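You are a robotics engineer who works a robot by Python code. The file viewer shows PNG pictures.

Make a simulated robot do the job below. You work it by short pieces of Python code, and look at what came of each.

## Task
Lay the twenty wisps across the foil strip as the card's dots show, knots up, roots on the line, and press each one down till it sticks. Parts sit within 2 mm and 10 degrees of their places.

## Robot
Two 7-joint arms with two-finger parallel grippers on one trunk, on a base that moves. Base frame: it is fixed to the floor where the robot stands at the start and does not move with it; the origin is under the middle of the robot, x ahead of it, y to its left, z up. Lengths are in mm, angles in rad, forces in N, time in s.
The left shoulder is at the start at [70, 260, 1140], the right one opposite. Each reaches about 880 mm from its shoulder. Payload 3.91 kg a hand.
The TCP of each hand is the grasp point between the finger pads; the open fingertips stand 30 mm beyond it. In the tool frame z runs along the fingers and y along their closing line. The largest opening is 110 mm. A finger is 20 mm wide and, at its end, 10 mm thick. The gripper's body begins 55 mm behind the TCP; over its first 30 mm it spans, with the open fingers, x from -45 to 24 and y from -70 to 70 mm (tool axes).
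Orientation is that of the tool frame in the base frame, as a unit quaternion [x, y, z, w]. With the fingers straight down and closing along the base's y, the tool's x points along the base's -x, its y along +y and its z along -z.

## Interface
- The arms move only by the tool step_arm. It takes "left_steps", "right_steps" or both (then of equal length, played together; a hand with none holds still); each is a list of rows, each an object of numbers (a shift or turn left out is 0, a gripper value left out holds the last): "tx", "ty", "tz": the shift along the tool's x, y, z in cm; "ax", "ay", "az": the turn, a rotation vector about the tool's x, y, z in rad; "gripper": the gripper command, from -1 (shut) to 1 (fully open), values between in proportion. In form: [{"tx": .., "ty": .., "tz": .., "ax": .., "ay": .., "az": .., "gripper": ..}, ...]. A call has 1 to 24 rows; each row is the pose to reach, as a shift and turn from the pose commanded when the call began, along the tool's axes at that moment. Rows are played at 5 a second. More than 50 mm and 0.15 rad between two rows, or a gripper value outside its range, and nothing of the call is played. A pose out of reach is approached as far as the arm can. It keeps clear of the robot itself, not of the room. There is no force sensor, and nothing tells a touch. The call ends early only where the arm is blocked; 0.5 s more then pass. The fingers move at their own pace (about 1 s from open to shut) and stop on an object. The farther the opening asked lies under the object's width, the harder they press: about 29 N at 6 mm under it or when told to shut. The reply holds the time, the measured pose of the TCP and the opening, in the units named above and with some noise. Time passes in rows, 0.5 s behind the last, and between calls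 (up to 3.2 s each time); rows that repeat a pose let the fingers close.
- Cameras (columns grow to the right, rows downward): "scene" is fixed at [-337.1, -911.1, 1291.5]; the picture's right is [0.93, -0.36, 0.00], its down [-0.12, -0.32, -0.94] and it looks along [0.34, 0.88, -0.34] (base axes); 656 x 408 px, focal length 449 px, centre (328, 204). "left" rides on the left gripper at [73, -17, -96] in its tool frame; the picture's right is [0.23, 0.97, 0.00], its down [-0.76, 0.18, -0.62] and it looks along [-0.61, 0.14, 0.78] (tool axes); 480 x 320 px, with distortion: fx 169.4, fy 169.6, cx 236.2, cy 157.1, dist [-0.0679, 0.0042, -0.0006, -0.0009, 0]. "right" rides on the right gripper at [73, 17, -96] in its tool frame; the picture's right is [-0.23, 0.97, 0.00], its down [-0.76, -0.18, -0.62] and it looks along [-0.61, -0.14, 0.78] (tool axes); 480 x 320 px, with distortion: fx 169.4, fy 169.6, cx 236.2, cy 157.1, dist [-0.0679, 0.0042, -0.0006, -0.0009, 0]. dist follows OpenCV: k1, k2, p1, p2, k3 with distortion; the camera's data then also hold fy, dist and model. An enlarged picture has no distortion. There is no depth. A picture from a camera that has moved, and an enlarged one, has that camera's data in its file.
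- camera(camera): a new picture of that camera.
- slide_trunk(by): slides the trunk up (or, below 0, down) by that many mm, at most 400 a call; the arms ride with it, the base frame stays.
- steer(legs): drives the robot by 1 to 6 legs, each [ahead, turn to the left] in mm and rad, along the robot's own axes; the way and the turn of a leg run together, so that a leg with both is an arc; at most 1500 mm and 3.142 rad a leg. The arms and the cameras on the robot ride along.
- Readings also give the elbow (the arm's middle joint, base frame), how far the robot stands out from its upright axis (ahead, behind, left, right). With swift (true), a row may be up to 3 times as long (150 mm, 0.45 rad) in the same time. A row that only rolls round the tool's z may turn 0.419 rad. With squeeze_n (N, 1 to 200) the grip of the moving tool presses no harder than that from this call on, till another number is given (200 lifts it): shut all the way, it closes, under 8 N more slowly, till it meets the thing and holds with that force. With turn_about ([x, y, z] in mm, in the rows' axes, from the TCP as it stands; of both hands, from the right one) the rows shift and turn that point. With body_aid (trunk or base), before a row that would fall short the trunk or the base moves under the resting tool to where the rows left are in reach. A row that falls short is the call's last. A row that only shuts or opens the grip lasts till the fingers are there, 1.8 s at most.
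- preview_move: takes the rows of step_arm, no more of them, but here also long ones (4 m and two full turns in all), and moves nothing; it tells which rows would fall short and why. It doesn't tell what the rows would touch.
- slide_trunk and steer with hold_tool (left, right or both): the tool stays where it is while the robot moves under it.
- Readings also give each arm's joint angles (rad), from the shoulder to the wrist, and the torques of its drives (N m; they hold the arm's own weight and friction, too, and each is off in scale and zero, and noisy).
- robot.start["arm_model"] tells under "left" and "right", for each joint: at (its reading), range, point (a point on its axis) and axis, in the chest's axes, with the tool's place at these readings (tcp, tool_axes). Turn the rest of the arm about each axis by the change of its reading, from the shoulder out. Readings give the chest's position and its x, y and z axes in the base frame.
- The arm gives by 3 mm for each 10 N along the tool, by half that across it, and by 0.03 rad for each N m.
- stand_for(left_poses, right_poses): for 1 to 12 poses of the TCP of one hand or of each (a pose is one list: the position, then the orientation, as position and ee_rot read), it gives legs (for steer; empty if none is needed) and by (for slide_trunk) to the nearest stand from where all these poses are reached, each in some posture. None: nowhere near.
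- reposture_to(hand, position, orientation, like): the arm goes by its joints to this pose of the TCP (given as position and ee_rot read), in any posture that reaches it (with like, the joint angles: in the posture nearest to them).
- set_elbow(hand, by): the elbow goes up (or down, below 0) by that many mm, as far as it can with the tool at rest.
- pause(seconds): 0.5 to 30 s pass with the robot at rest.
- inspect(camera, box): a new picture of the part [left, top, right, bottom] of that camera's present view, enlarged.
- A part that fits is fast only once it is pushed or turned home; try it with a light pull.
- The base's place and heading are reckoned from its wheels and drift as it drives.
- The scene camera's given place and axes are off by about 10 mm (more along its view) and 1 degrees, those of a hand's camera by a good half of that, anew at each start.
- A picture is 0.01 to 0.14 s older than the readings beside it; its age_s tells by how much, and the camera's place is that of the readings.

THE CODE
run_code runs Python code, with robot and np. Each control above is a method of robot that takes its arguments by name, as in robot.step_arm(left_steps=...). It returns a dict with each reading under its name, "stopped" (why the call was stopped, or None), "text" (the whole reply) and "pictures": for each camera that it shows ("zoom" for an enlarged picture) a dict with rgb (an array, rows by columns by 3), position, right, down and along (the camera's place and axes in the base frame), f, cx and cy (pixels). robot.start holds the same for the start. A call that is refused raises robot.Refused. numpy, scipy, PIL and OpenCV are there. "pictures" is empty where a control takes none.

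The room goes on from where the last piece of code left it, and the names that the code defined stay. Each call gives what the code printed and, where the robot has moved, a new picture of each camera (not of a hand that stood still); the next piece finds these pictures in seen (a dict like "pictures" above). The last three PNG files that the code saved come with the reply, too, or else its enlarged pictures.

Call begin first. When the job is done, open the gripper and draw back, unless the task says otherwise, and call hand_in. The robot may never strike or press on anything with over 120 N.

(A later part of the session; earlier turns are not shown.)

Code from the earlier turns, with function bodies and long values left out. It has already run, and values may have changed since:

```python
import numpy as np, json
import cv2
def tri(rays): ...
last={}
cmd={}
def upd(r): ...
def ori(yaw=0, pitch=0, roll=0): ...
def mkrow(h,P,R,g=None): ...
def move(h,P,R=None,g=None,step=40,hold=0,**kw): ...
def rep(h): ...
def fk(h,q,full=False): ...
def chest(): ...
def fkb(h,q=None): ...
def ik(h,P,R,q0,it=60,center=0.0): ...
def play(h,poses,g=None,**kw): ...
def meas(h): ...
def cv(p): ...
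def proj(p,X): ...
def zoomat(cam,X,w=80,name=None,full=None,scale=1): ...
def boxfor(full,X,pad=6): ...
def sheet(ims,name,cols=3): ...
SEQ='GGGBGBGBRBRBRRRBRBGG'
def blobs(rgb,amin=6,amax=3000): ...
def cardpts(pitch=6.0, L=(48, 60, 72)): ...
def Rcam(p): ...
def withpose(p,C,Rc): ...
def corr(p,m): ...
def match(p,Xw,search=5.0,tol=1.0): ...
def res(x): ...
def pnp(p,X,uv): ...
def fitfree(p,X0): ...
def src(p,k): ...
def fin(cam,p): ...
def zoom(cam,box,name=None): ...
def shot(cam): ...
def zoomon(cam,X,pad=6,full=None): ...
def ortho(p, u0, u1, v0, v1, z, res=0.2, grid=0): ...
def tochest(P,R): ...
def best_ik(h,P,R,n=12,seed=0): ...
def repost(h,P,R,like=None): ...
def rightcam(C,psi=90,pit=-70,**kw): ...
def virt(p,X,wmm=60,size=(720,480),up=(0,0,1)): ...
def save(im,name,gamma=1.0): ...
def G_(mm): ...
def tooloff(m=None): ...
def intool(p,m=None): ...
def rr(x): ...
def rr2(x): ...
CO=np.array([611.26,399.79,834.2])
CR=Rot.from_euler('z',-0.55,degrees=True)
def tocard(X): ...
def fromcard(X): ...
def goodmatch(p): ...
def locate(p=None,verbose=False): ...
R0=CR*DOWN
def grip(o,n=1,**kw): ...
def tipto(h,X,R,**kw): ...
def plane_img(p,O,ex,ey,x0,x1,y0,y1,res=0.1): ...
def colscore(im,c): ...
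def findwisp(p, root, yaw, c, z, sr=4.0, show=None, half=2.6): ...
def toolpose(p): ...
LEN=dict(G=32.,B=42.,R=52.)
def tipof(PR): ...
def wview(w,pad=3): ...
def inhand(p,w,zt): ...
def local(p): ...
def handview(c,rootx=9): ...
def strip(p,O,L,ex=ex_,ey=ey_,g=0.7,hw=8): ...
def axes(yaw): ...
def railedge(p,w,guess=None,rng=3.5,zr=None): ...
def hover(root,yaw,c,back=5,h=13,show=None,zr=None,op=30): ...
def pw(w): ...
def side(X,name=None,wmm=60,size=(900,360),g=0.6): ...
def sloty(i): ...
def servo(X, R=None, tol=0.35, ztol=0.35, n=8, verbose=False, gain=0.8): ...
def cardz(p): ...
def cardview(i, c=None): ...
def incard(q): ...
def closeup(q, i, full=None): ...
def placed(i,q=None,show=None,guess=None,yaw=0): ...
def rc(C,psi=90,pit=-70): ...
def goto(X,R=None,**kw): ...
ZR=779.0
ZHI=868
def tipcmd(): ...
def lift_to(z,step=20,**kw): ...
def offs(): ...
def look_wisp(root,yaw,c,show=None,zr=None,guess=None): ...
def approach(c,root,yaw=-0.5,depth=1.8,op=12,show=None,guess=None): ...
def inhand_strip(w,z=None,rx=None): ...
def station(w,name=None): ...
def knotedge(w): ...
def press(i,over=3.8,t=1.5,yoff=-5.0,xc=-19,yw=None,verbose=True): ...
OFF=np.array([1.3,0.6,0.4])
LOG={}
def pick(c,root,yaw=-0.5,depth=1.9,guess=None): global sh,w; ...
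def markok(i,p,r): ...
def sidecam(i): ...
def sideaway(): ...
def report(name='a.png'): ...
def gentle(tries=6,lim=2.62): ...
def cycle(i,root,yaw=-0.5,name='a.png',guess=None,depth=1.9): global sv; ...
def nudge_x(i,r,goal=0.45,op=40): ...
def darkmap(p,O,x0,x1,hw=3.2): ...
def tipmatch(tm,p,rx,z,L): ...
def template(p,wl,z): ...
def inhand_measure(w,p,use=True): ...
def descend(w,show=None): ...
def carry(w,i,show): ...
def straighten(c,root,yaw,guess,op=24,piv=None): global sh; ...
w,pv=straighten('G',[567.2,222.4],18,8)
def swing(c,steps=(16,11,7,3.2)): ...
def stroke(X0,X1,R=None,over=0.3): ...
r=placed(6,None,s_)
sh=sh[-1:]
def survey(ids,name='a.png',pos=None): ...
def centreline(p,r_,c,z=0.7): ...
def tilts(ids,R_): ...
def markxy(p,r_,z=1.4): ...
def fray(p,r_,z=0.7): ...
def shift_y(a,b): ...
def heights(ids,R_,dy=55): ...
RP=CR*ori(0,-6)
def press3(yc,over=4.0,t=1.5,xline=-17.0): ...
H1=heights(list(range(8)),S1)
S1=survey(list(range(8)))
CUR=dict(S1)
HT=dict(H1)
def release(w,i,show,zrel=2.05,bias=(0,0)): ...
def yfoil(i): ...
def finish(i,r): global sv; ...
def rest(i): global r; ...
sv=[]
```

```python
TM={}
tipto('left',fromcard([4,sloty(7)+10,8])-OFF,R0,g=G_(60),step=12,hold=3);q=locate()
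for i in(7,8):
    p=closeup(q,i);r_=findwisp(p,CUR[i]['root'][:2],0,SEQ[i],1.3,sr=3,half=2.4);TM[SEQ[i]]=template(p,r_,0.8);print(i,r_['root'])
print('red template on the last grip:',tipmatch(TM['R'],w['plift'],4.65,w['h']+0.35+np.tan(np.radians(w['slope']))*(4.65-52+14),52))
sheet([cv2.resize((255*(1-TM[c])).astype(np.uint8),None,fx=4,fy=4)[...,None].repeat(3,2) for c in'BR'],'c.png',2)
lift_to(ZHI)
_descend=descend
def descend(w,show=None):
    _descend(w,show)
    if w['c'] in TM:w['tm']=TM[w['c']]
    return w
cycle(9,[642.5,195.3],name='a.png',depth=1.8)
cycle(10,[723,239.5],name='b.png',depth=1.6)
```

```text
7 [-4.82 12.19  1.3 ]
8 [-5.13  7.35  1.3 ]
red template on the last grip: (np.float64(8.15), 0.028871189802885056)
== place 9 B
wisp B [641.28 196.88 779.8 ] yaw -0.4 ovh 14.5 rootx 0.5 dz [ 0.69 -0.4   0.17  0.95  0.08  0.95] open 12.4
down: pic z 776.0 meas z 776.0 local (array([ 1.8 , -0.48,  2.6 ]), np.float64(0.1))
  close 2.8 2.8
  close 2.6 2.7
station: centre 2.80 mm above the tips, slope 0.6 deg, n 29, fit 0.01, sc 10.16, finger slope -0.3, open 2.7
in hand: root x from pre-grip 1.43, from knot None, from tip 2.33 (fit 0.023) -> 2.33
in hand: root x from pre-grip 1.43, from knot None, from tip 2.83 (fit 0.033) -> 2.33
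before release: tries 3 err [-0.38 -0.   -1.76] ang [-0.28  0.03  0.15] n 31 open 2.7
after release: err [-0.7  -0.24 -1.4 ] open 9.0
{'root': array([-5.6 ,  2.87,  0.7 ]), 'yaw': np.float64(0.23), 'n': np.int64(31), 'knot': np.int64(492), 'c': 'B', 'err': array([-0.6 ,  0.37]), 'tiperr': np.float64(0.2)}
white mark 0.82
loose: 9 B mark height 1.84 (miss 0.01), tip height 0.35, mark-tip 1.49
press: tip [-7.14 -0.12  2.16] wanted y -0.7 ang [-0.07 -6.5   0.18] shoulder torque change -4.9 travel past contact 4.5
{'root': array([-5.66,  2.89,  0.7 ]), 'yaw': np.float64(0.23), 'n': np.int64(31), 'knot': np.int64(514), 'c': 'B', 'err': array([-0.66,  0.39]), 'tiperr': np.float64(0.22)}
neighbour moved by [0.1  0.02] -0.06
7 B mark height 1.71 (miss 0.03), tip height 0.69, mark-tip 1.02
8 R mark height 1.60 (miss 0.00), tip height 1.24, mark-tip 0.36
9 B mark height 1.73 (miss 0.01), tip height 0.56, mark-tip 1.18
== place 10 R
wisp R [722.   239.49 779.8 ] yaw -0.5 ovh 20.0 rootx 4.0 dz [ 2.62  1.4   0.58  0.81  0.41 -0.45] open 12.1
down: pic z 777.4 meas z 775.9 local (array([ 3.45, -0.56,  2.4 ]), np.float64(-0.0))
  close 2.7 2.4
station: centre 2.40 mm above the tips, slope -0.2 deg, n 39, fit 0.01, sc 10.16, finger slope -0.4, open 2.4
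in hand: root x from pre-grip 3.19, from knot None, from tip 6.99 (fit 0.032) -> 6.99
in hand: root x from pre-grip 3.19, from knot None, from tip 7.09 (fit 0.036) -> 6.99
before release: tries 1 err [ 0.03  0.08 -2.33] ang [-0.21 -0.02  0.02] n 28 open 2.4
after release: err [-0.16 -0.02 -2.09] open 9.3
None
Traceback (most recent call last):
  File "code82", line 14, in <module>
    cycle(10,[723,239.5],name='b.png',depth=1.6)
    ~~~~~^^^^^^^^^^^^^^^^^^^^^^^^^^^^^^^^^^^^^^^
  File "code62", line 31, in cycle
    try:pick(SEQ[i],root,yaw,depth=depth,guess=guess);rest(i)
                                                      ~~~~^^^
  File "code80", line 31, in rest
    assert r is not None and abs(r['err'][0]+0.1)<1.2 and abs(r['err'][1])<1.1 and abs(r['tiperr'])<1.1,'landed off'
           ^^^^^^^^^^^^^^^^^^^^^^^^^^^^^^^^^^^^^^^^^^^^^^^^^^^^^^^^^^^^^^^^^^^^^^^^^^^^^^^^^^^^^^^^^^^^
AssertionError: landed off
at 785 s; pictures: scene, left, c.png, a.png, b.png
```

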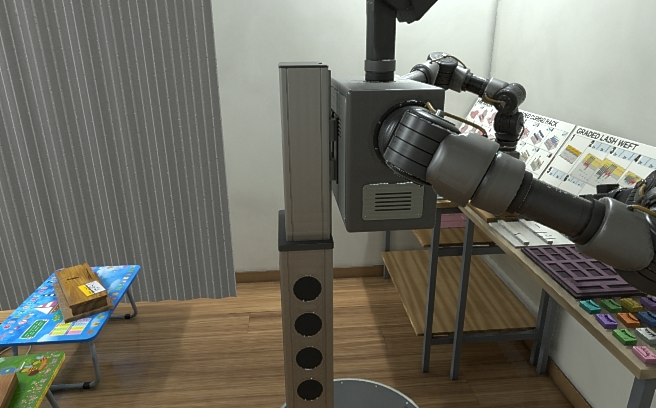

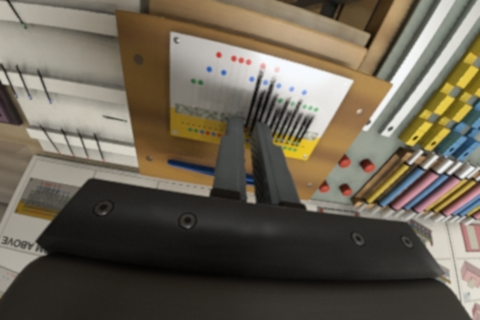

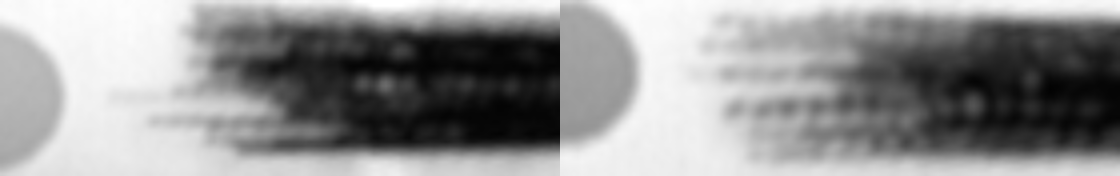

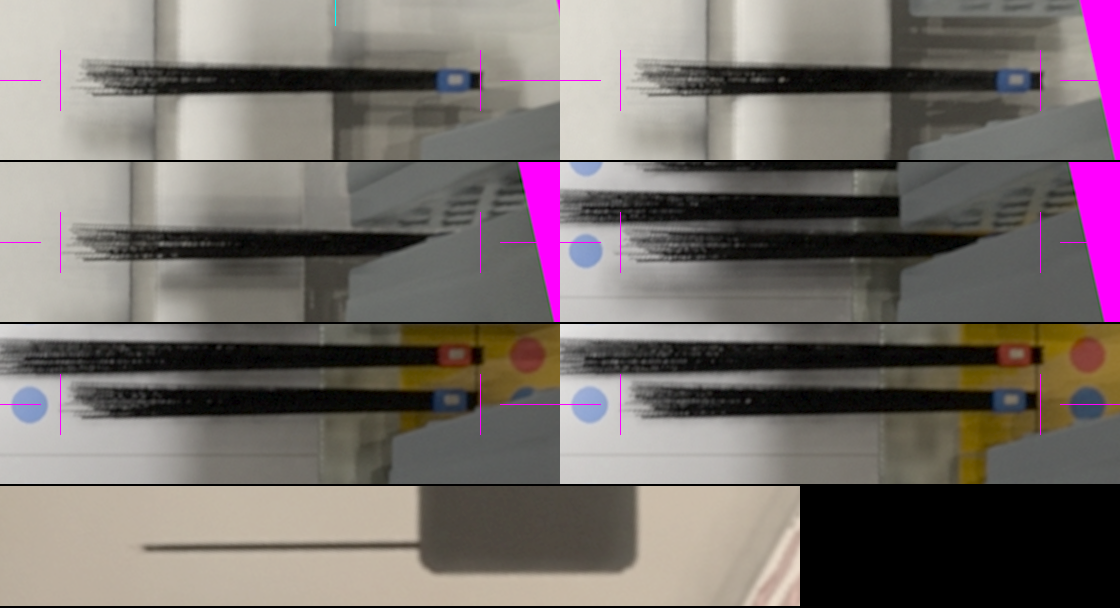

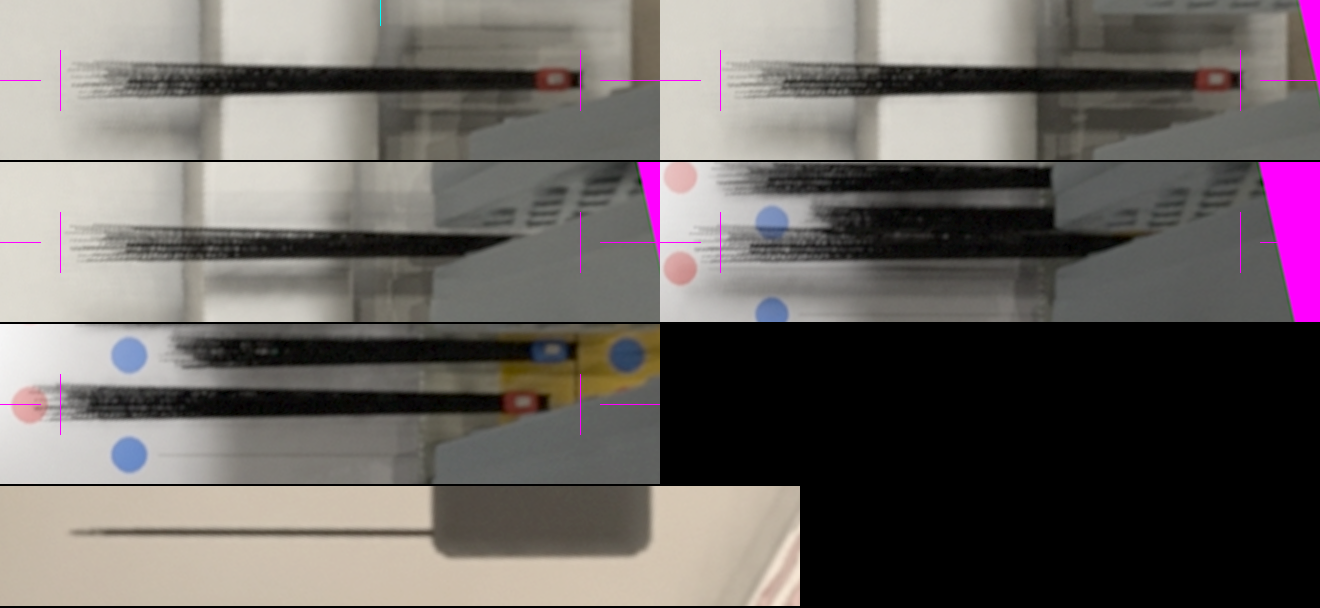

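```python
def descend(w,show=None):
    tipto('left',w['T'],w['R'],hold=1,step=3)
    p=handview(w['c'],w['rootx']);wl=findwisp(p,[w['rootx'],0],0,w['c'],w['depth']+0.8,show=show)
    a,b=offs();print('down: pic z %.1f meas z %.1f'%((a+tipcmd())[2],(b+tipcmd())[2]),'local',None if wl is None else(wl['root'],round(wl['yaw'],1)))
    w['wl']=wl;w['ppre']=p
    if wl:w['tm']=template(p,wl,w['depth']+0.8)
    return w
_ihm=inhand_measure
def inhand_measure(w,p,use=True):
    z=w['h']+0.6;w2=findwisp(w['ppre'],w['wl']['root'][:2],0,w['c'],z)
    if w2:w['tm']=template(w['ppre'],w2,z-0.2)
    return _ihm(w,p,use)
s_=[];r=placed(10,None,s_,guess=[-8.3,sloty(10)]);pw(r)
lift_to(CO[2]+10);grip(90,squeeze_n=200);op=last['left_opening'];yc=r['root'][1]+1.2+op/2
x0=r['root'][0]-61.55
tipto('left',fromcard([x0-2.5,yc,9])-OFF,R0,step=20,hold=2);q=locate(verbose=True);pw(placed(10,q,s_,guess=r['root'][:2]))
save(cv2.resize(q['rgb'],None,fx=2,fy=2),'b.png');sheet([cv2.resize(i,None,fx=1.5,fy=1.5) for i in s_],'a.png',1)
```

```text
{'root': array([-8.32, -2.38,  0.7 ]), 'yaw': np.float64(-0.01), 'n': np.int64(41), 'knot': np.int64(900), 'c': 'R', 'err': array([-3.32,  0.12]), 'tiperr': np.float64(0.13)}
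tip(card) [-74.8   42.72   8.28] ang [-0.27 -0.01  0.  ] n 25 rms 0.04 | -cmd [-1.14 -0.32 -0.32] -meas [ 0.05 -0.55  0.98] -pic [-0.06  0.29 -0.68]
{'root': array([-8.08, -2.38,  0.7 ]), 'yaw': np.float64(-0.2), 'n': np.int64(41), 'knot': np.int64(1001), 'c': 'R', 'err': array([-3.08,  0.12]), 'tiperr': np.float64(0.3)}
at 788 s; pictures: scene, left, b.png, a.png
```

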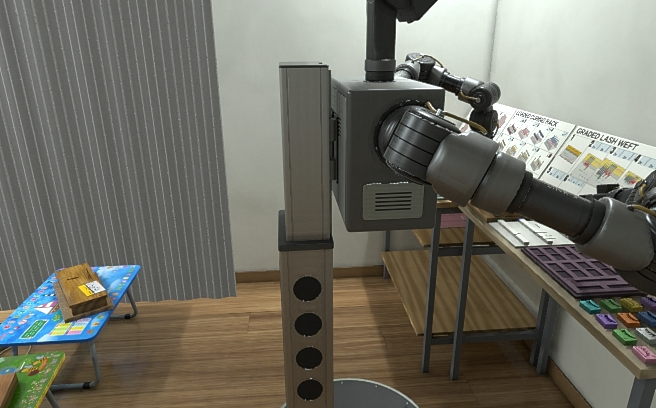

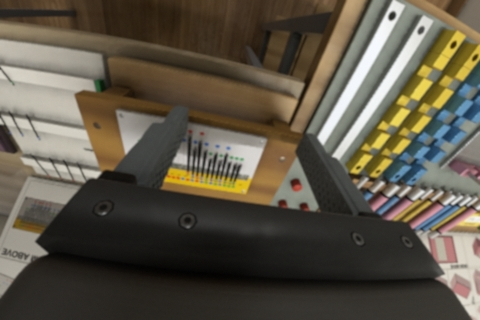

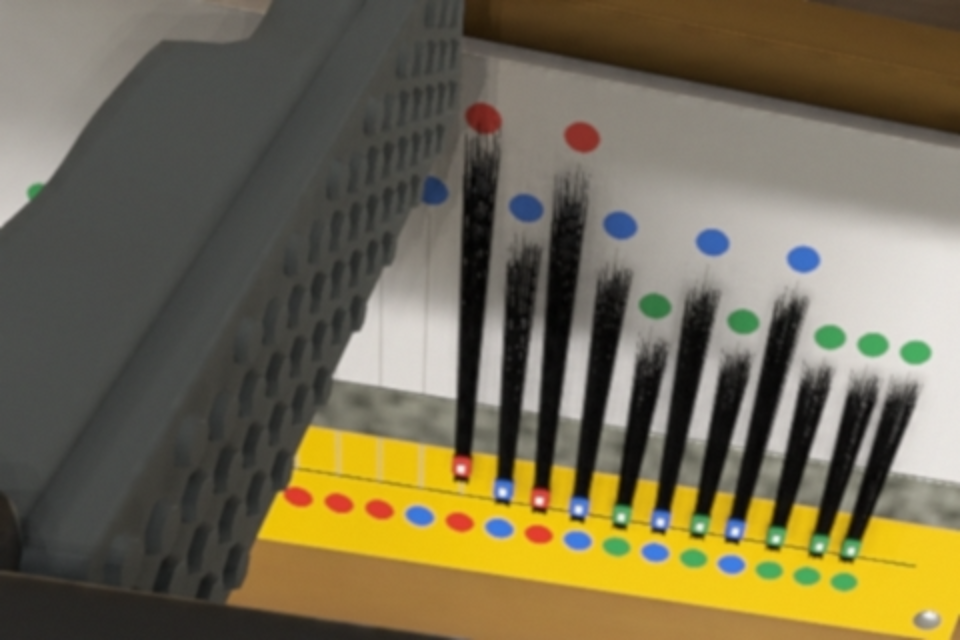

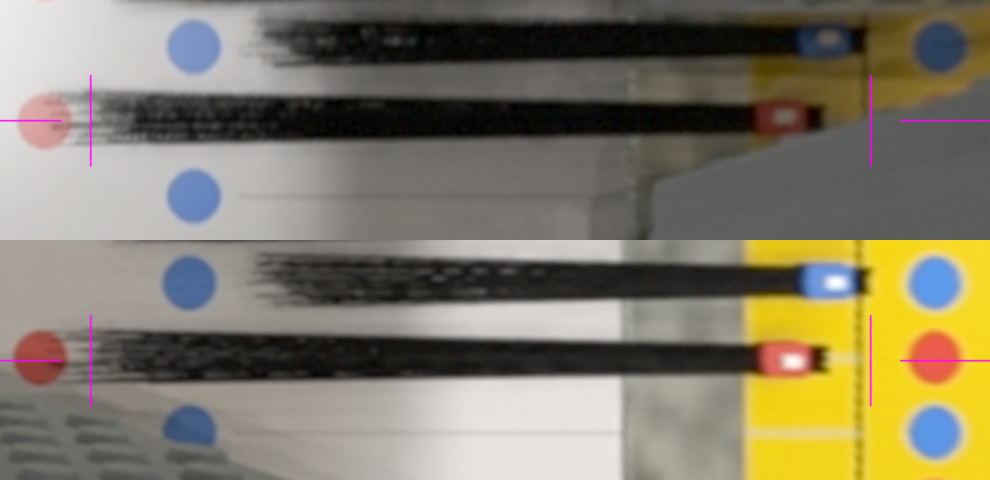

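```python
s_=[]
t1=stroke([x0-2.3,yc,0],[-67.3,yc,0])
r=placed(10,None,s_,guess=[-6,sloty(10)]);pw(r);sheet([cv2.resize(i,None,fx=1.5,fy=1.5) for i in s_],'a.png',1)
```

```text
stroke: down at [-71.62  43.53  -0.06] ended at [-66.44  43.6   -0.1 ] goal [-67.3   43.67   0.  ]
{'root': array([-4.7, -2.4,  0.7]), 'yaw': np.float64(-0.09), 'n': np.int64(41), 'knot': np.int64(1043), 'c': 'R', 'err': array([0.3, 0.1]), 'tiperr': np.float64(0.18)}
at 795 s; pictures: scene, left, a.png
```

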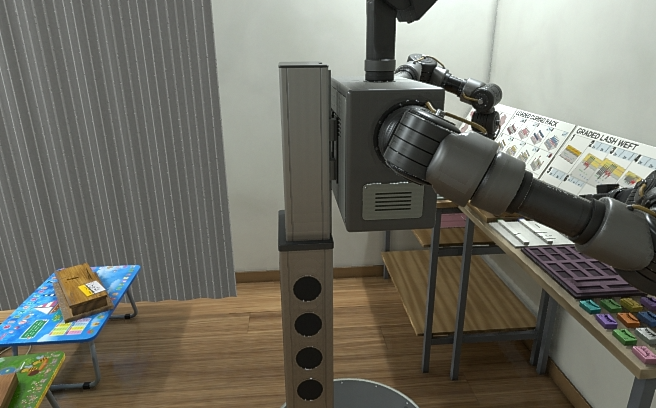

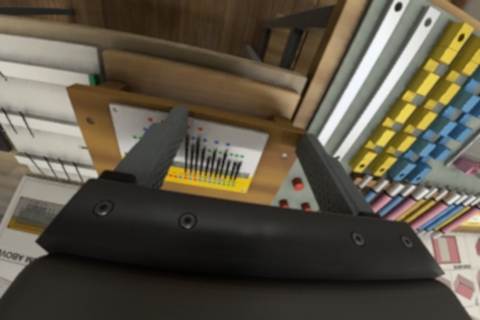

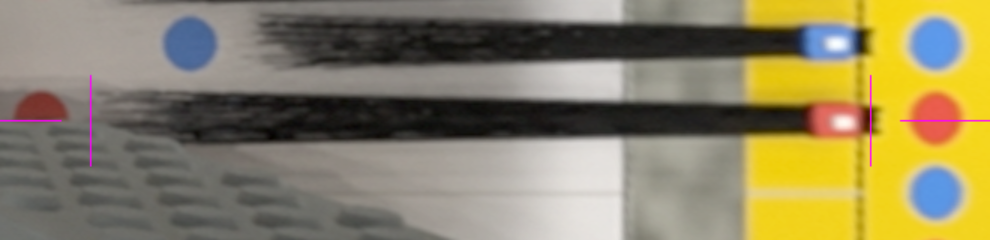

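```python
lift_to(CO[2]+10);tipto('left',fromcard([-3,sloty(10),9])-OFF,R0,g=G_(12),step=20,hold=4)
sh=[];r=placed(10,None,sh);pw(r);finish(10,r);report('a.png')
def cycle(i,root,yaw=-0.5,name='a.png',guess=None,depth=1.7):
    global sv
    sv=[];print('== place',i,SEQ[i])
    try:
        pick(SEQ[i],root,yaw,depth=depth,guess=guess)
        assert abs(w['rx']-w['wl']['root'][0])<1.8,'in-hand measures disagree'
        rest(i)
    finally:report(name)
cycle(11,[642.5,172],name='b.png')
```

```text
{'root': array([-4.92, -2.36,  0.7 ]), 'yaw': np.float64(0.09), 'n': np.int64(41), 'knot': np.int64(1067), 'c': 'R', 'err': array([0.08, 0.14]), 'tiperr': np.float64(0.06)}
loose: 10 R mark height 1.83 (miss 0.01), tip height 0.64, mark-tip 1.19
press: tip [-6.81 -6.02  2.1 ] wanted y -5.2 ang [-0.16 -6.25  0.05] shoulder torque change -4.4 travel past contact 4.4
{'root': array([-5.02, -2.31,  0.7 ]), 'yaw': np.float64(0.05), 'n': np.int64(41), 'knot': np.int64(1075), 'c': 'R', 'err': array([-0.02,  0.19]), 'tiperr': np.float64(0.15)}
neighbour moved by [0.   0.01] -0.06
8 R mark height 1.60 (miss 0.02), tip height 1.16, mark-tip 0.44
9 B mark height 1.71 (miss 0.03), tip height 0.51, mark-tip 1.21
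10 R mark height 1.69 (miss 0.01), tip height 0.86, mark-tip 0.83
== place 11 B
wisp B [642.14 172.87 779.8 ] yaw -0.3 ovh 14.5 rootx 0.5 dz [ 0.03 -0.6   0.18  0.31 -0.07  0.78] open 12.0
down: pic z 778.4 meas z 776.5 local (array([ 0.51, -1.22,  2.5 ]), np.float64(0.1))
  close 3.0 3.0
  close 2.3 2.3
station: centre 1.70 mm above the tips, slope -0.2 deg, n 30, fit 0.01, sc 10.11, finger slope -0.4, open 2.3
in hand: root x from pre-grip 0.70, from knot None, from tip 1.60 (fit 0.005) -> 1.60
in hand: root x from pre-grip 0.70, from knot None, from tip 2.00 (fit 0.007) -> 1.60
before release: tries 4 err [ 0.34 -0.23 -2.25] ang [-0.06 -0.09  0.1 ] n 29 open 2.3
after release: err [ 0.23 -0.16 -1.32] open 10.5
{'root': array([-5.37, -7.07,  0.7 ]), 'yaw': np.float64(0.24), 'n': np.int64(31), 'knot': np.int64(475), 'c': 'B', 'err': array([-0.37,  0.43]), 'tiperr': np.float64(0.25)}
white mark 0.81
loose: 11 B mark height 1.88 (miss 0.01), tip height 0.37, mark-tip 1.51
press: tip [ -7.57 -10.27   1.97] wanted y -10.3 ang [-0.19 -5.93  0.2 ] shoulder torque change -5.6 travel past contact 4.3
{'root': array([-5.53, -7.07,  0.7 ]), 'yaw': np.float64(0.23), 'n': np.int64(31), 'knot': np.int64(439), 'c': 'B', 'err': array([-0.53,  0.43]), 'tiperr': np.float64(0.26)}
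neighbour moved by [ 0.06 -0.04] -0.01
9 B mark height 1.73 (miss 0.02), tip height 0.51, mark-tip 1.21
10 R mark height 1.66 (miss 0.03), tip height 0.81, mark-tip 0.85
11 B mark height 1.66 (miss 0.00), tip height 0.61, mark-tip 1.04
at 866 s; pictures: scene, left, a.png, b.png
```

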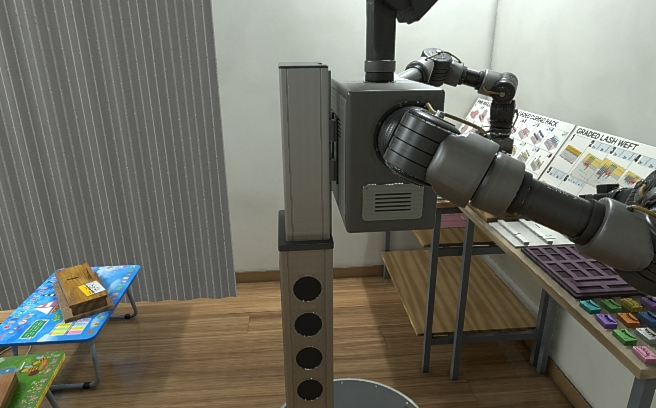

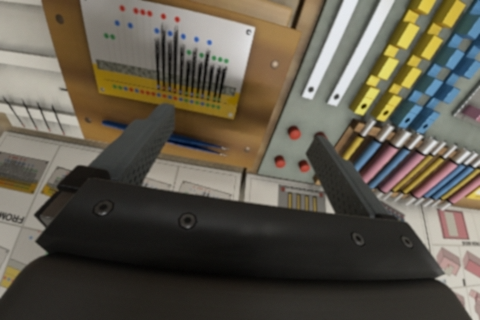

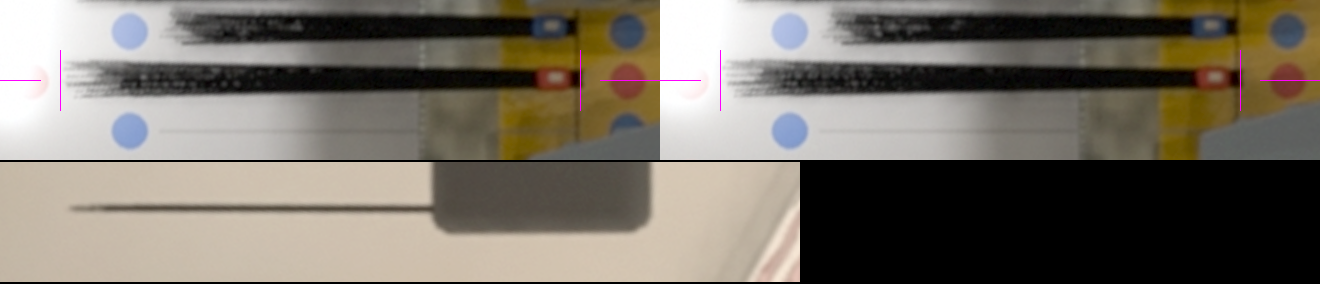

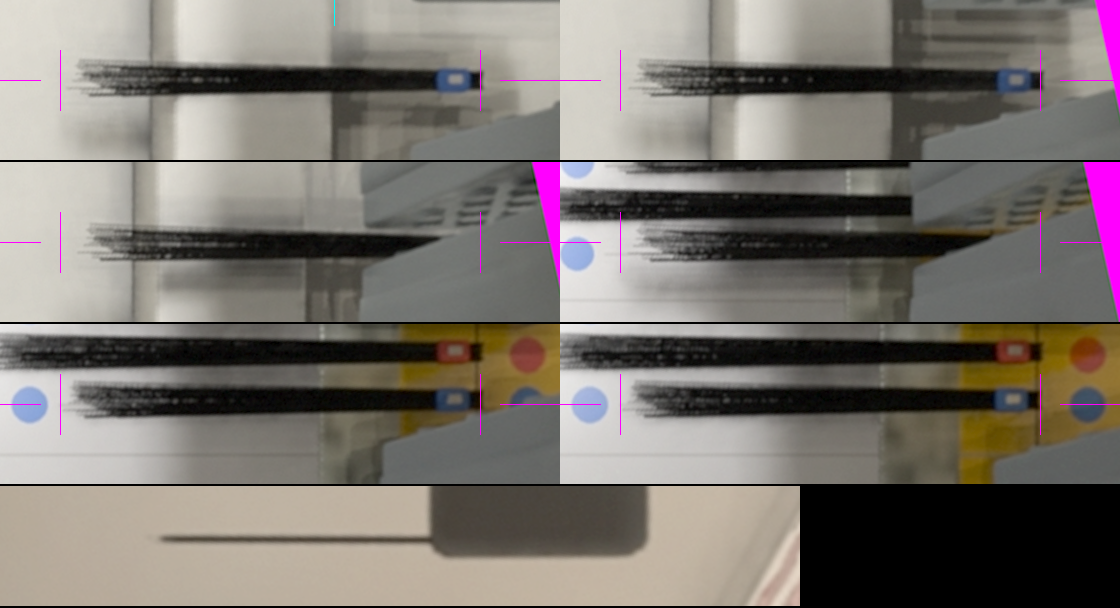

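```python
cycle(12,[722.5,216.8],name='a.png')
cycle(13,[721.5,194.2],yaw=-1.8,name='b.png',guess=19)
cycle(14,[722,172],name='c.png')
```

```text
== place 12 R
wisp R [722.71 216.38 779.8 ] yaw -0.5 ovh 19.9 rootx 4.1 dz [ 1.43  1.6   1.13  0.92 -0.27 -0.13] open 12.7
down: pic z 776.5 meas z 776.5 local (array([4.85, 0.35, 2.5 ]), np.float64(-0.0))
  close 2.6 2.6
station: centre 2.47 mm above the tips, slope 0.3 deg, n 37, fit 0.01, sc 10.11, finger slope -0.4, open 2.6
in hand: root x from pre-grip 4.61, from knot None, from tip 3.81 (fit 0.002) -> 3.81
in hand: root x from pre-grip 4.61, from knot None, from tip 4.21 (fit 0.010) -> 3.81
before release: tries 4 err [ 0.28  0.04 -1.8 ] ang [-0.25 -0.12  0.06] n 26 open 2.6
after release: err [-0.09 -0.06 -1.44] open 9.1
{'root': array([ -4.48, -12.38,   0.7 ]), 'yaw': np.float64(0.05), 'n': np.int64(41), 'knot': np.int64(1030), 'c': 'R', 'err': array([0.52, 0.12]), 'tiperr': np.float64(0.08)}
white mark 0.62
loose: 12 R mark height 1.81 (miss 0.02), tip height 0.66, mark-tip 1.16
press: tip [ -7.27 -14.75   2.05] wanted y -15.1 ang [ 0.02 -5.96  0.12] shoulder torque change -3.2 travel past contact 4.4
{'root': array([ -4.56, -12.42,   0.7 ]), 'yaw': np.float64(-0.01), 'n': np.int64(41), 'knot': np.int64(1050), 'c': 'R', 'err': array([0.44, 0.08]), 'tiperr': np.float64(0.09)}
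neighbour moved by [ 0.04 -0.  ] -0.06
10 R mark height 1.67 (miss 0.03), tip height 0.86, mark-tip 0.80
11 B mark height 1.67 (miss 0.03), tip height 0.67, mark-tip 1.00
12 R mark height 1.67 (miss 0.00), tip height 0.83, mark-tip 0.83
== place 13 R
wisp R [720.88 195.27 779.8 ] yaw -2.0 ovh 18.7 rootx 2.4 dz [ 1.31  0.7   0.59  1.11 -0.19 -0.47] open 11.6
down: pic z 777.8 meas z 777.6 local (array([2.83, 0.52, 2.5 ]), np.float64(-0.1))
  close 2.4 2.8
station: centre 1.16 mm above the tips, slope -0.7 deg, n 40, fit 0.02, sc 10.16, finger slope -0.3, open 2.8
in hand: root x from pre-grip 3.34, from knot None, from tip 2.74 (fit 0.002) -> 2.74
in hand: root x from pre-grip 3.34, from knot None, from tip 0.94 (fit 0.038) -> 2.74
before release: tries 7 err [-0.03 -0.37 -1.83] ang [-0.34 -0.05  0.18] n 27 open 2.8
after release: err [ 0.67  0.32 -1.37] open 9.6
{'root': array([ -5.39, -17.98,   0.7 ]), 'yaw': np.float64(-0.32), 'n': np.int64(41), 'knot': np.int64(940), 'c': 'R', 'err': array([-0.39, -0.48]), 'tiperr': np.float64(-0.2)}
white mark 0.64
loose: 13 R mark height 1.74 (miss 0.00), tip height 0.60, mark-tip 1.14
press: tip [ -7.98 -19.72   2.23] wanted y -20.4 ang [-0.19 -6.29 -0.19] shoulder torque change -3.7 travel past contact 4.6
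{'root': array([ -5.47, -17.99,   0.7 ]), 'yaw': np.float64(-0.32), 'n': np.int64(41), 'knot': np.int64(1036), 'c': 'R', 'err': array([-0.47, -0.49]), 'tiperr': np.float64(-0.2)}
neighbour moved by [0.1 0. ] -0.05
11 B mark height 1.71 (miss 0.02), tip height 0.62, mark-tip 1.09
12 R mark height 1.73 (miss 0.00), tip height 0.86, mark-tip 0.86
13 R mark height 1.69 (miss 0.01), tip height 0.89, mark-tip 0.81
== place 14 R
wisp R [722.48 172.35 779.8 ] yaw -0.5 ovh 19.9 rootx 3.8 dz [ 0.35  0.9   0.6  -0.47 -0.65  0.54] open 11.7
down: pic z 778.4 meas z 776.6 local (array([4.03, 0.35, 2.5 ]), np.float64(0.1))
  close 2.9 2.5
NO WISP SEEN
Traceback (most recent call last):
  File "code86", line 3, in <module>
    cycle(14,[722,172],name='c.png')
    ~~~~~^^^^^^^^^^^^^^^^^^^^^^^^^^^
  File "code85", line 7, in cycle
    pick(SEQ[i],root,yaw,depth=depth,guess=guess)
    ~~~~^^^^^^^^^^^^^^^^^^^^^^^^^^^^^^^^^^^^^^^^^
  File "code60", line 10, in pick
    assert w['h'] is not None and 0.2<w['h']<3.6 and abs(w['slope'])<5,'odd grip'
           ^^^^^^^^^^^^^^^^^^^^^^^^^^^^^^^^^^^^^^^^^^^^^^^^^^^^^^^^^^^
AssertionError: odd grip
at 970 s; pictures: scene, left, a.png, b.png, c.png
```

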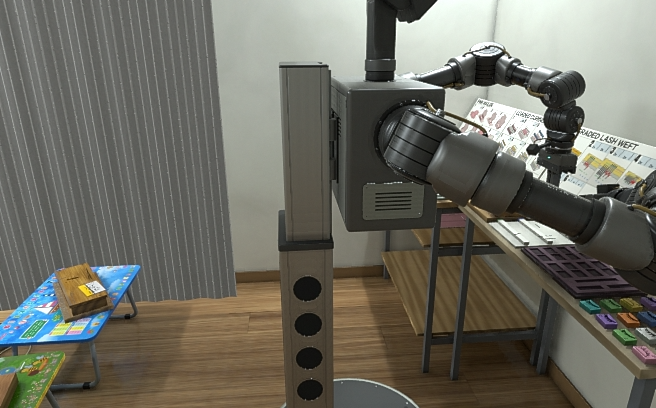

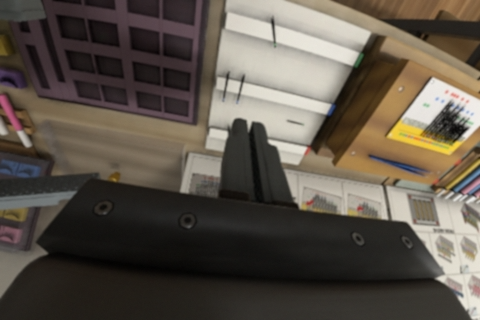

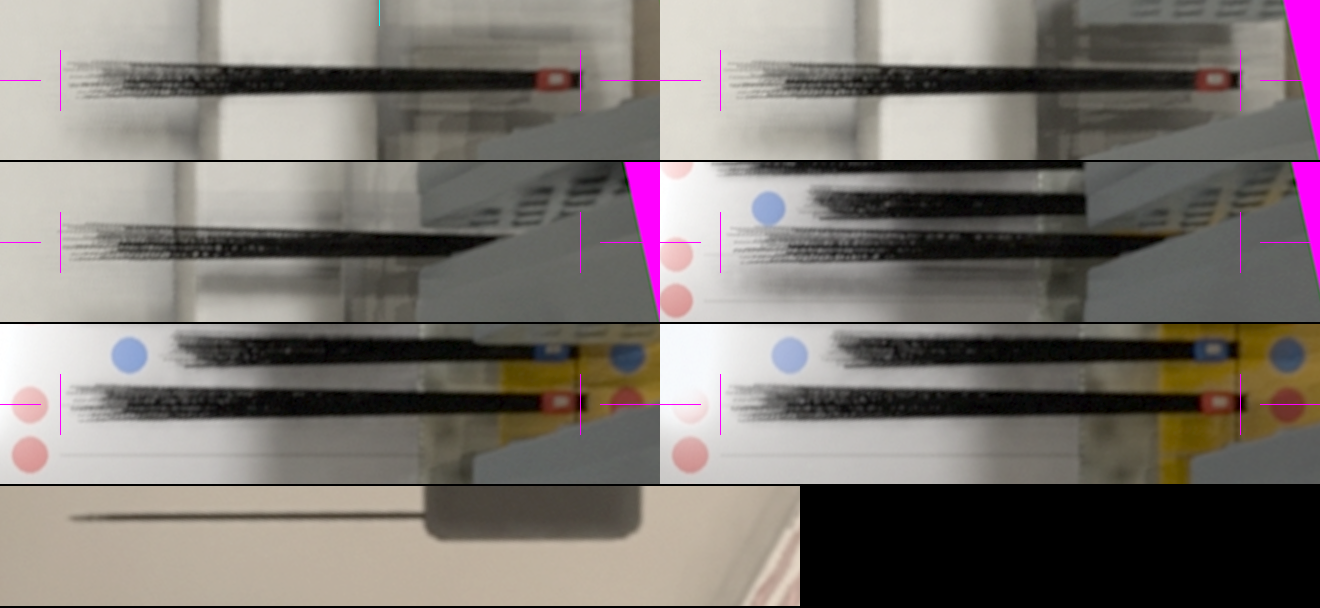

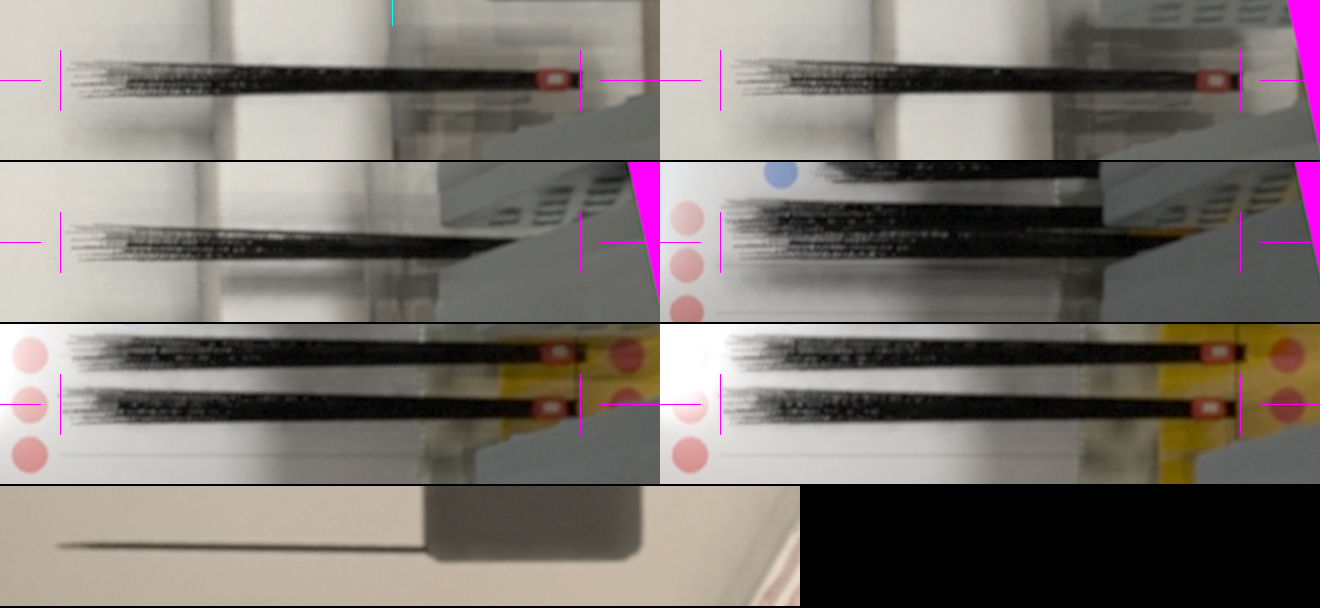

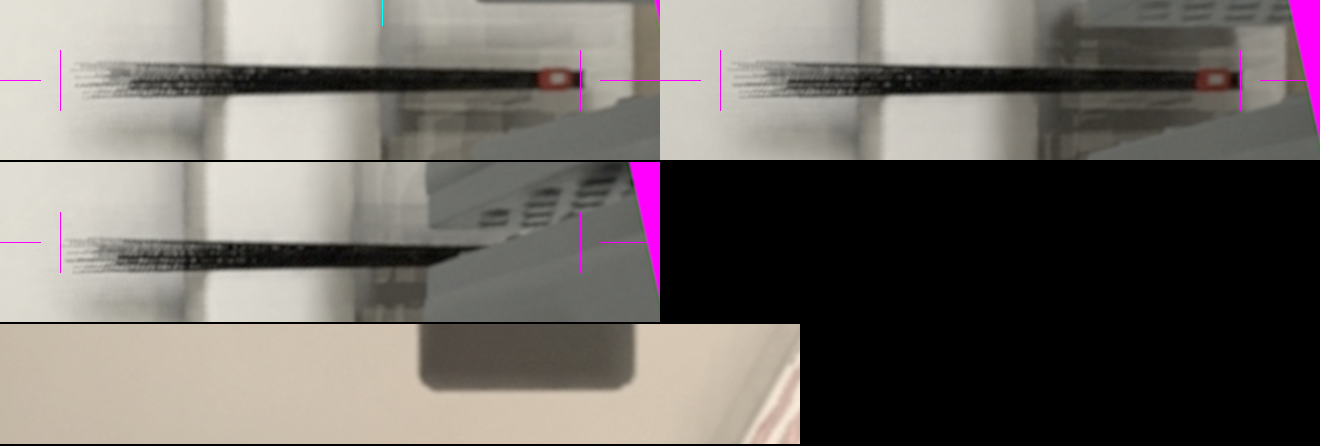

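```python
cycle(14,[722.5,172],name='c.png',depth=1.9)
```

```text
== place 14 R
wisp R [722.98 171.72 779.8 ] yaw -0.7 ovh 20.4 rootx 4.3 dz [2.35 1.9  1.91 1.82 1.79 1.  ] open 12.4
down: pic z 774.8 meas z 774.0 local (array([4.32, 0.04, 2.7 ]), np.float64(-0.1))
  close 2.5 2.4
station: centre 2.87 mm above the tips, slope -0.1 deg, n 38, fit 0.02, sc 10.11, finger slope -0.3, open 2.4
in hand: root x from pre-grip 3.96, from knot None, from tip 4.16 (fit 0.001) -> 4.16
in hand: root x from pre-grip 3.96, from knot None, from tip 0.96 (fit 0.051) -> 4.16
before release: tries 4 err [-0.   -0.05 -1.68] ang [-0.27  0.04 -0.01] n 26 open 2.4
after release: err [-0.1  -0.01 -1.36] open 10.3
{'root': array([ -4.72, -22.63,   0.7 ]), 'yaw': np.float64(-0.62), 'n': np.int64(41), 'knot': np.int64(971), 'c': 'R', 'err': array([ 0.28, -0.13]), 'tiperr': np.float64(0.43)}
white mark 0.64
loose: 14 R mark height 1.73 (miss 0.00), tip height 0.52, mark-tip 1.21
press: tip [ -8.57 -26.1    2.13] wanted y -25.9 ang [-0.22 -6.23  0.03] shoulder torque change -4.2 travel past contact 4.5
{'root': array([ -4.75, -22.63,   0.7 ]), 'yaw': np.float64(-0.62), 'n': np.int64(41), 'knot': np.int64(1051), 'c': 'R', 'err': array([ 0.25, -0.13]), 'tiperr': np.float64(0.43)}
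neighbour moved by [0.11 0.01] -0.04
12 R mark height 1.66 (miss 0.03), tip height 0.79, mark-tip 0.87
13 R mark height 1.64 (miss 0.00), tip height 0.86, mark-tip 0.78
14 R mark height 1.71 (miss 0.00), tip height -0.03, mark-tip 1.73
at 1014 s; pictures: scene, left, c.png
```

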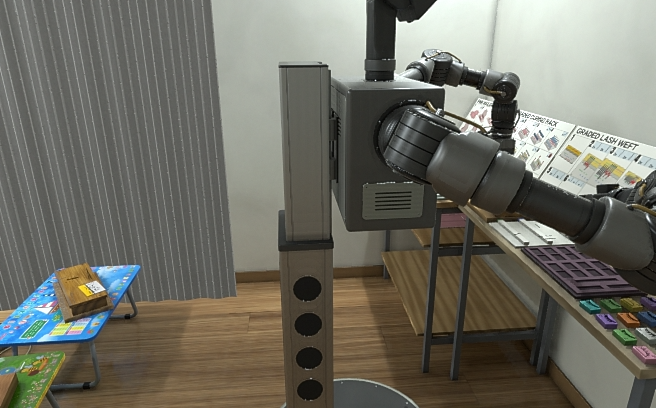

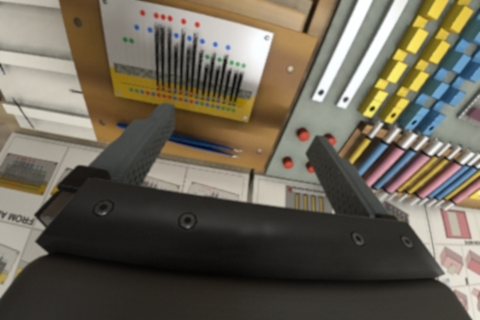

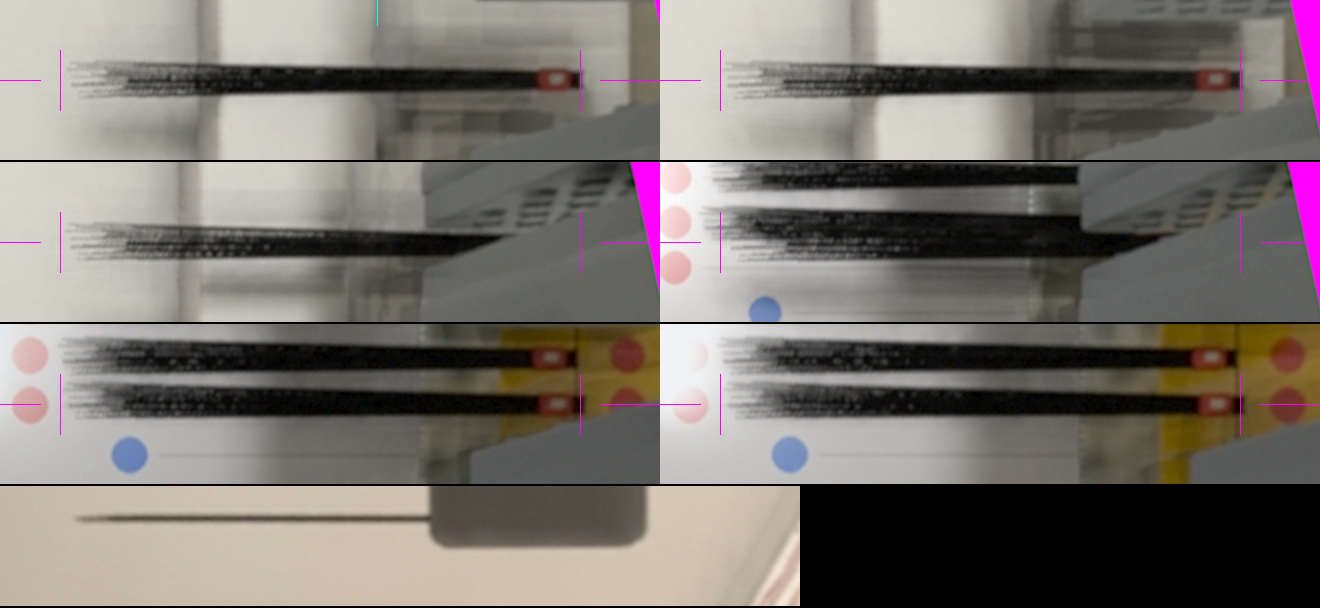

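```python
for dy in(55,40,30):heights([12,13,14],CUR,dy=dy)
lift_to(ZHI)
```

```text
12 R mark height 1.75 (miss 0.02), tip height 0.84, mark-tip 0.91
13 R mark height 1.73 (miss 0.04), tip height 0.88, mark-tip 0.84
14 R mark height 1.75 (miss 0.02), tip height 0.07, mark-tip 1.68
12 R mark height 1.66 (miss 0.01), tip height 0.74, mark-tip 0.93
13 R mark height 1.64 (miss 0.06), tip height 0.67, mark-tip 0.98
14 R mark height 1.66 (miss 0.03), tip height 0.59, mark-tip 1.07
12 R mark height 1.69 (miss 0.02), tip height 0.70, mark-tip 0.99
13 R mark height 1.63 (miss 0.00), tip height 0.65, mark-tip 0.98
14 R mark height 1.70 (miss 0.00), tip height 0.70, mark-tip 1.00
at 1024 s; pictures: scene, left, 3205_zoom.png, 3207_zoom.png, 3209_zoom.png
```

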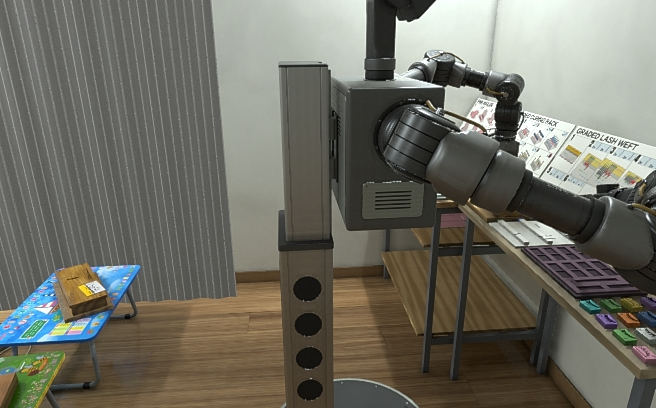

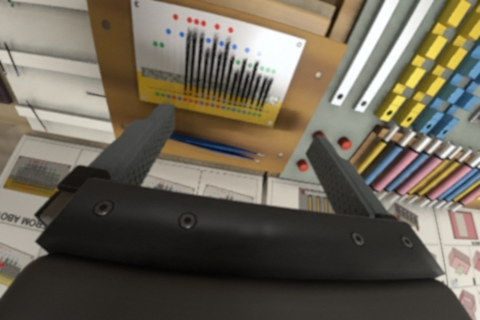

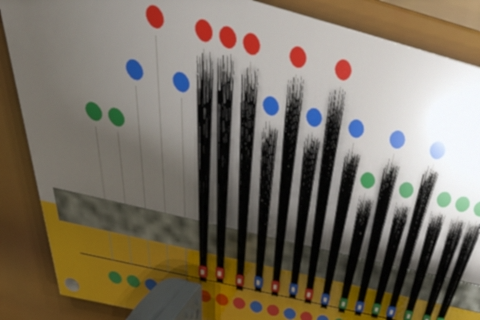

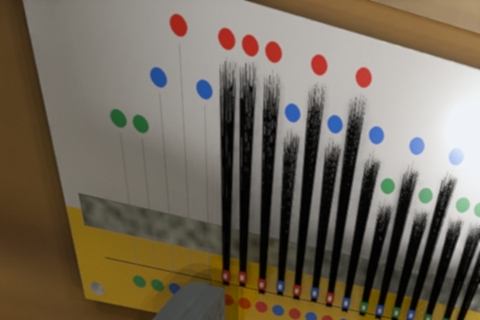

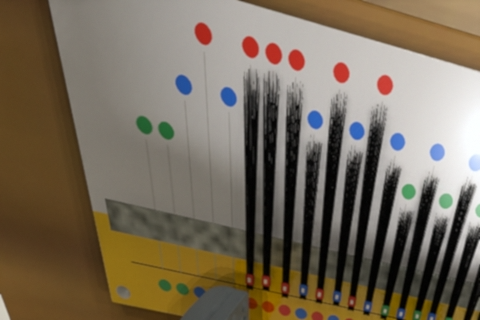

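```python
def pick(c,root,yaw=-0.5,depth=1.9,guess=None,op=12):
    global sh,w
    sh=[];w=approach(c,root,yaw,depth,op=op,show=sh,guess=guess);descend(w,sh)
    assert w['wl'] is not None and abs(w['wl']['root'][1])<2.5,'check before closing'
    assert gentle(),'no gentle grip'
    lift_to(ZR+4,step=2.5,hold=1);w['plift']=handview(c,w['rootx']);sh.append(strip(w['plift'],[w['wl']['root'][0],0,depth+0.8],LEN[c]))
    station(w)
    assert w['h'] is not None and 0.2<w['h']<3.6 and abs(w['slope'])<5,'odd grip'
    inhand_measure(w,w['plift'])
def finish(i,r):
    global sv
    CUR[i]=r;sv=[];grip(110);print('before the press:');h0=heights([i-2,i-1,i],CUR,dy=45)
    press3(yfoil(i-1)-8.0,over=4.5)
    goto([-3,sloty(i),9]);grip(12)
    r2=placed(i,None,sh);pw(r2);CUR[i]=r2;LOG[i]=dict(r=r2,loose=h0[i])
    r3=placed(i-1);print('neighbour moved by',r3['err']-CUR[i-1]['err'],round(r3['tiperr']-CUR[i-1]['tiperr'],2))
    grip(110);HT.update(heights([i-2,i-1,i],CUR,dy=45));lift_to(ZHI)
def cycle(i,root,yaw=-0.5,name='a.png',guess=None,depth=1.8,op=12):
    global sv
    sv=[];print('== place',i,SEQ[i])
    try:
        pick(SEQ[i],root,yaw,depth=depth,guess=guess,op=op)
        assert abs(w['rx']-w['wl']['root'][0])<1.8,'in-hand measures disagree'
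        rest(i)
    finally:report(name)
cycle(15,[641,146.5],op=9.5,guess=13.5)
```

```text
== place 15 B
wisp B [639.68 147.82 779.8 ] yaw -1.1 ovh 13.6 rootx -0.1 dz [ 2.27  1.5   1.57  1.29 -0.42 -1.24] open 8.7
down: pic z 776.7 meas z 778.4 local (array([ 1.31, -0.12,  2.6 ]), np.float64(-0.0))
  close 2.4 2.4
station: centre 2.00 mm above the tips, slope 0.1 deg, n 29, fit 0.00, sc 10.16, finger slope -0.3, open 2.4
in hand: root x from pre-grip 1.40, from knot None, from tip 1.00 (fit 0.002) -> 1.00
in hand: root x from pre-grip 1.40, from knot None, from tip 1.60 (fit 0.009) -> 1.00
before release: tries 6 err [-0.28 -0.3  -2.03] ang [-0.35 -0.06  0.19] n 27 open 2.4
after release: err [ 0.6  -0.49 -1.8 ] open 10.2
{'root': array([ -5.4 , -27.33,   0.7 ]), 'yaw': np.float64(-0.16), 'n': np.int64(31), 'knot': np.int64(482), 'c': 'B', 'err': array([-0.4 ,  0.17]), 'tiperr': np.float64(0.29)}
white mark 0.85
before the press:
13 R mark height 1.64 (miss 0.01), tip height -0.27, mark-tip 1.91
14 R mark height 1.72 (miss 0.01), tip height -0.18, mark-tip 1.90
15 B mark height 1.82 (miss 0.01), tip height 0.46, mark-tip 1.36
press: tip [ -7.47 -30.84   2.06] wanted y -30.5 ang [-0.15 -6.22 -0.14] shoulder torque change -4.9 travel past contact 4.4
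{'root': array([ -5.43, -27.29,   0.7 ]), 'yaw': np.float64(-0.18), 'n': np.int64(31), 'knot': np.int64(464), 'c': 'B', 'err': array([-0.43,  0.21]), 'tiperr': np.float64(0.34)}
neighbour moved by [ 0.06 -0.01] -0.04
13 R mark height 1.63 (miss 0.09), tip height -0.29, mark-tip 1.92
14 R mark height 0.99 (miss 0.68), tip height -0.06, mark-tip 1.06
15 B mark height 1.75 (miss 0.02), tip height 0.60, mark-tip 1.14
at 1069 s; pictures: scene, left, a.png
```

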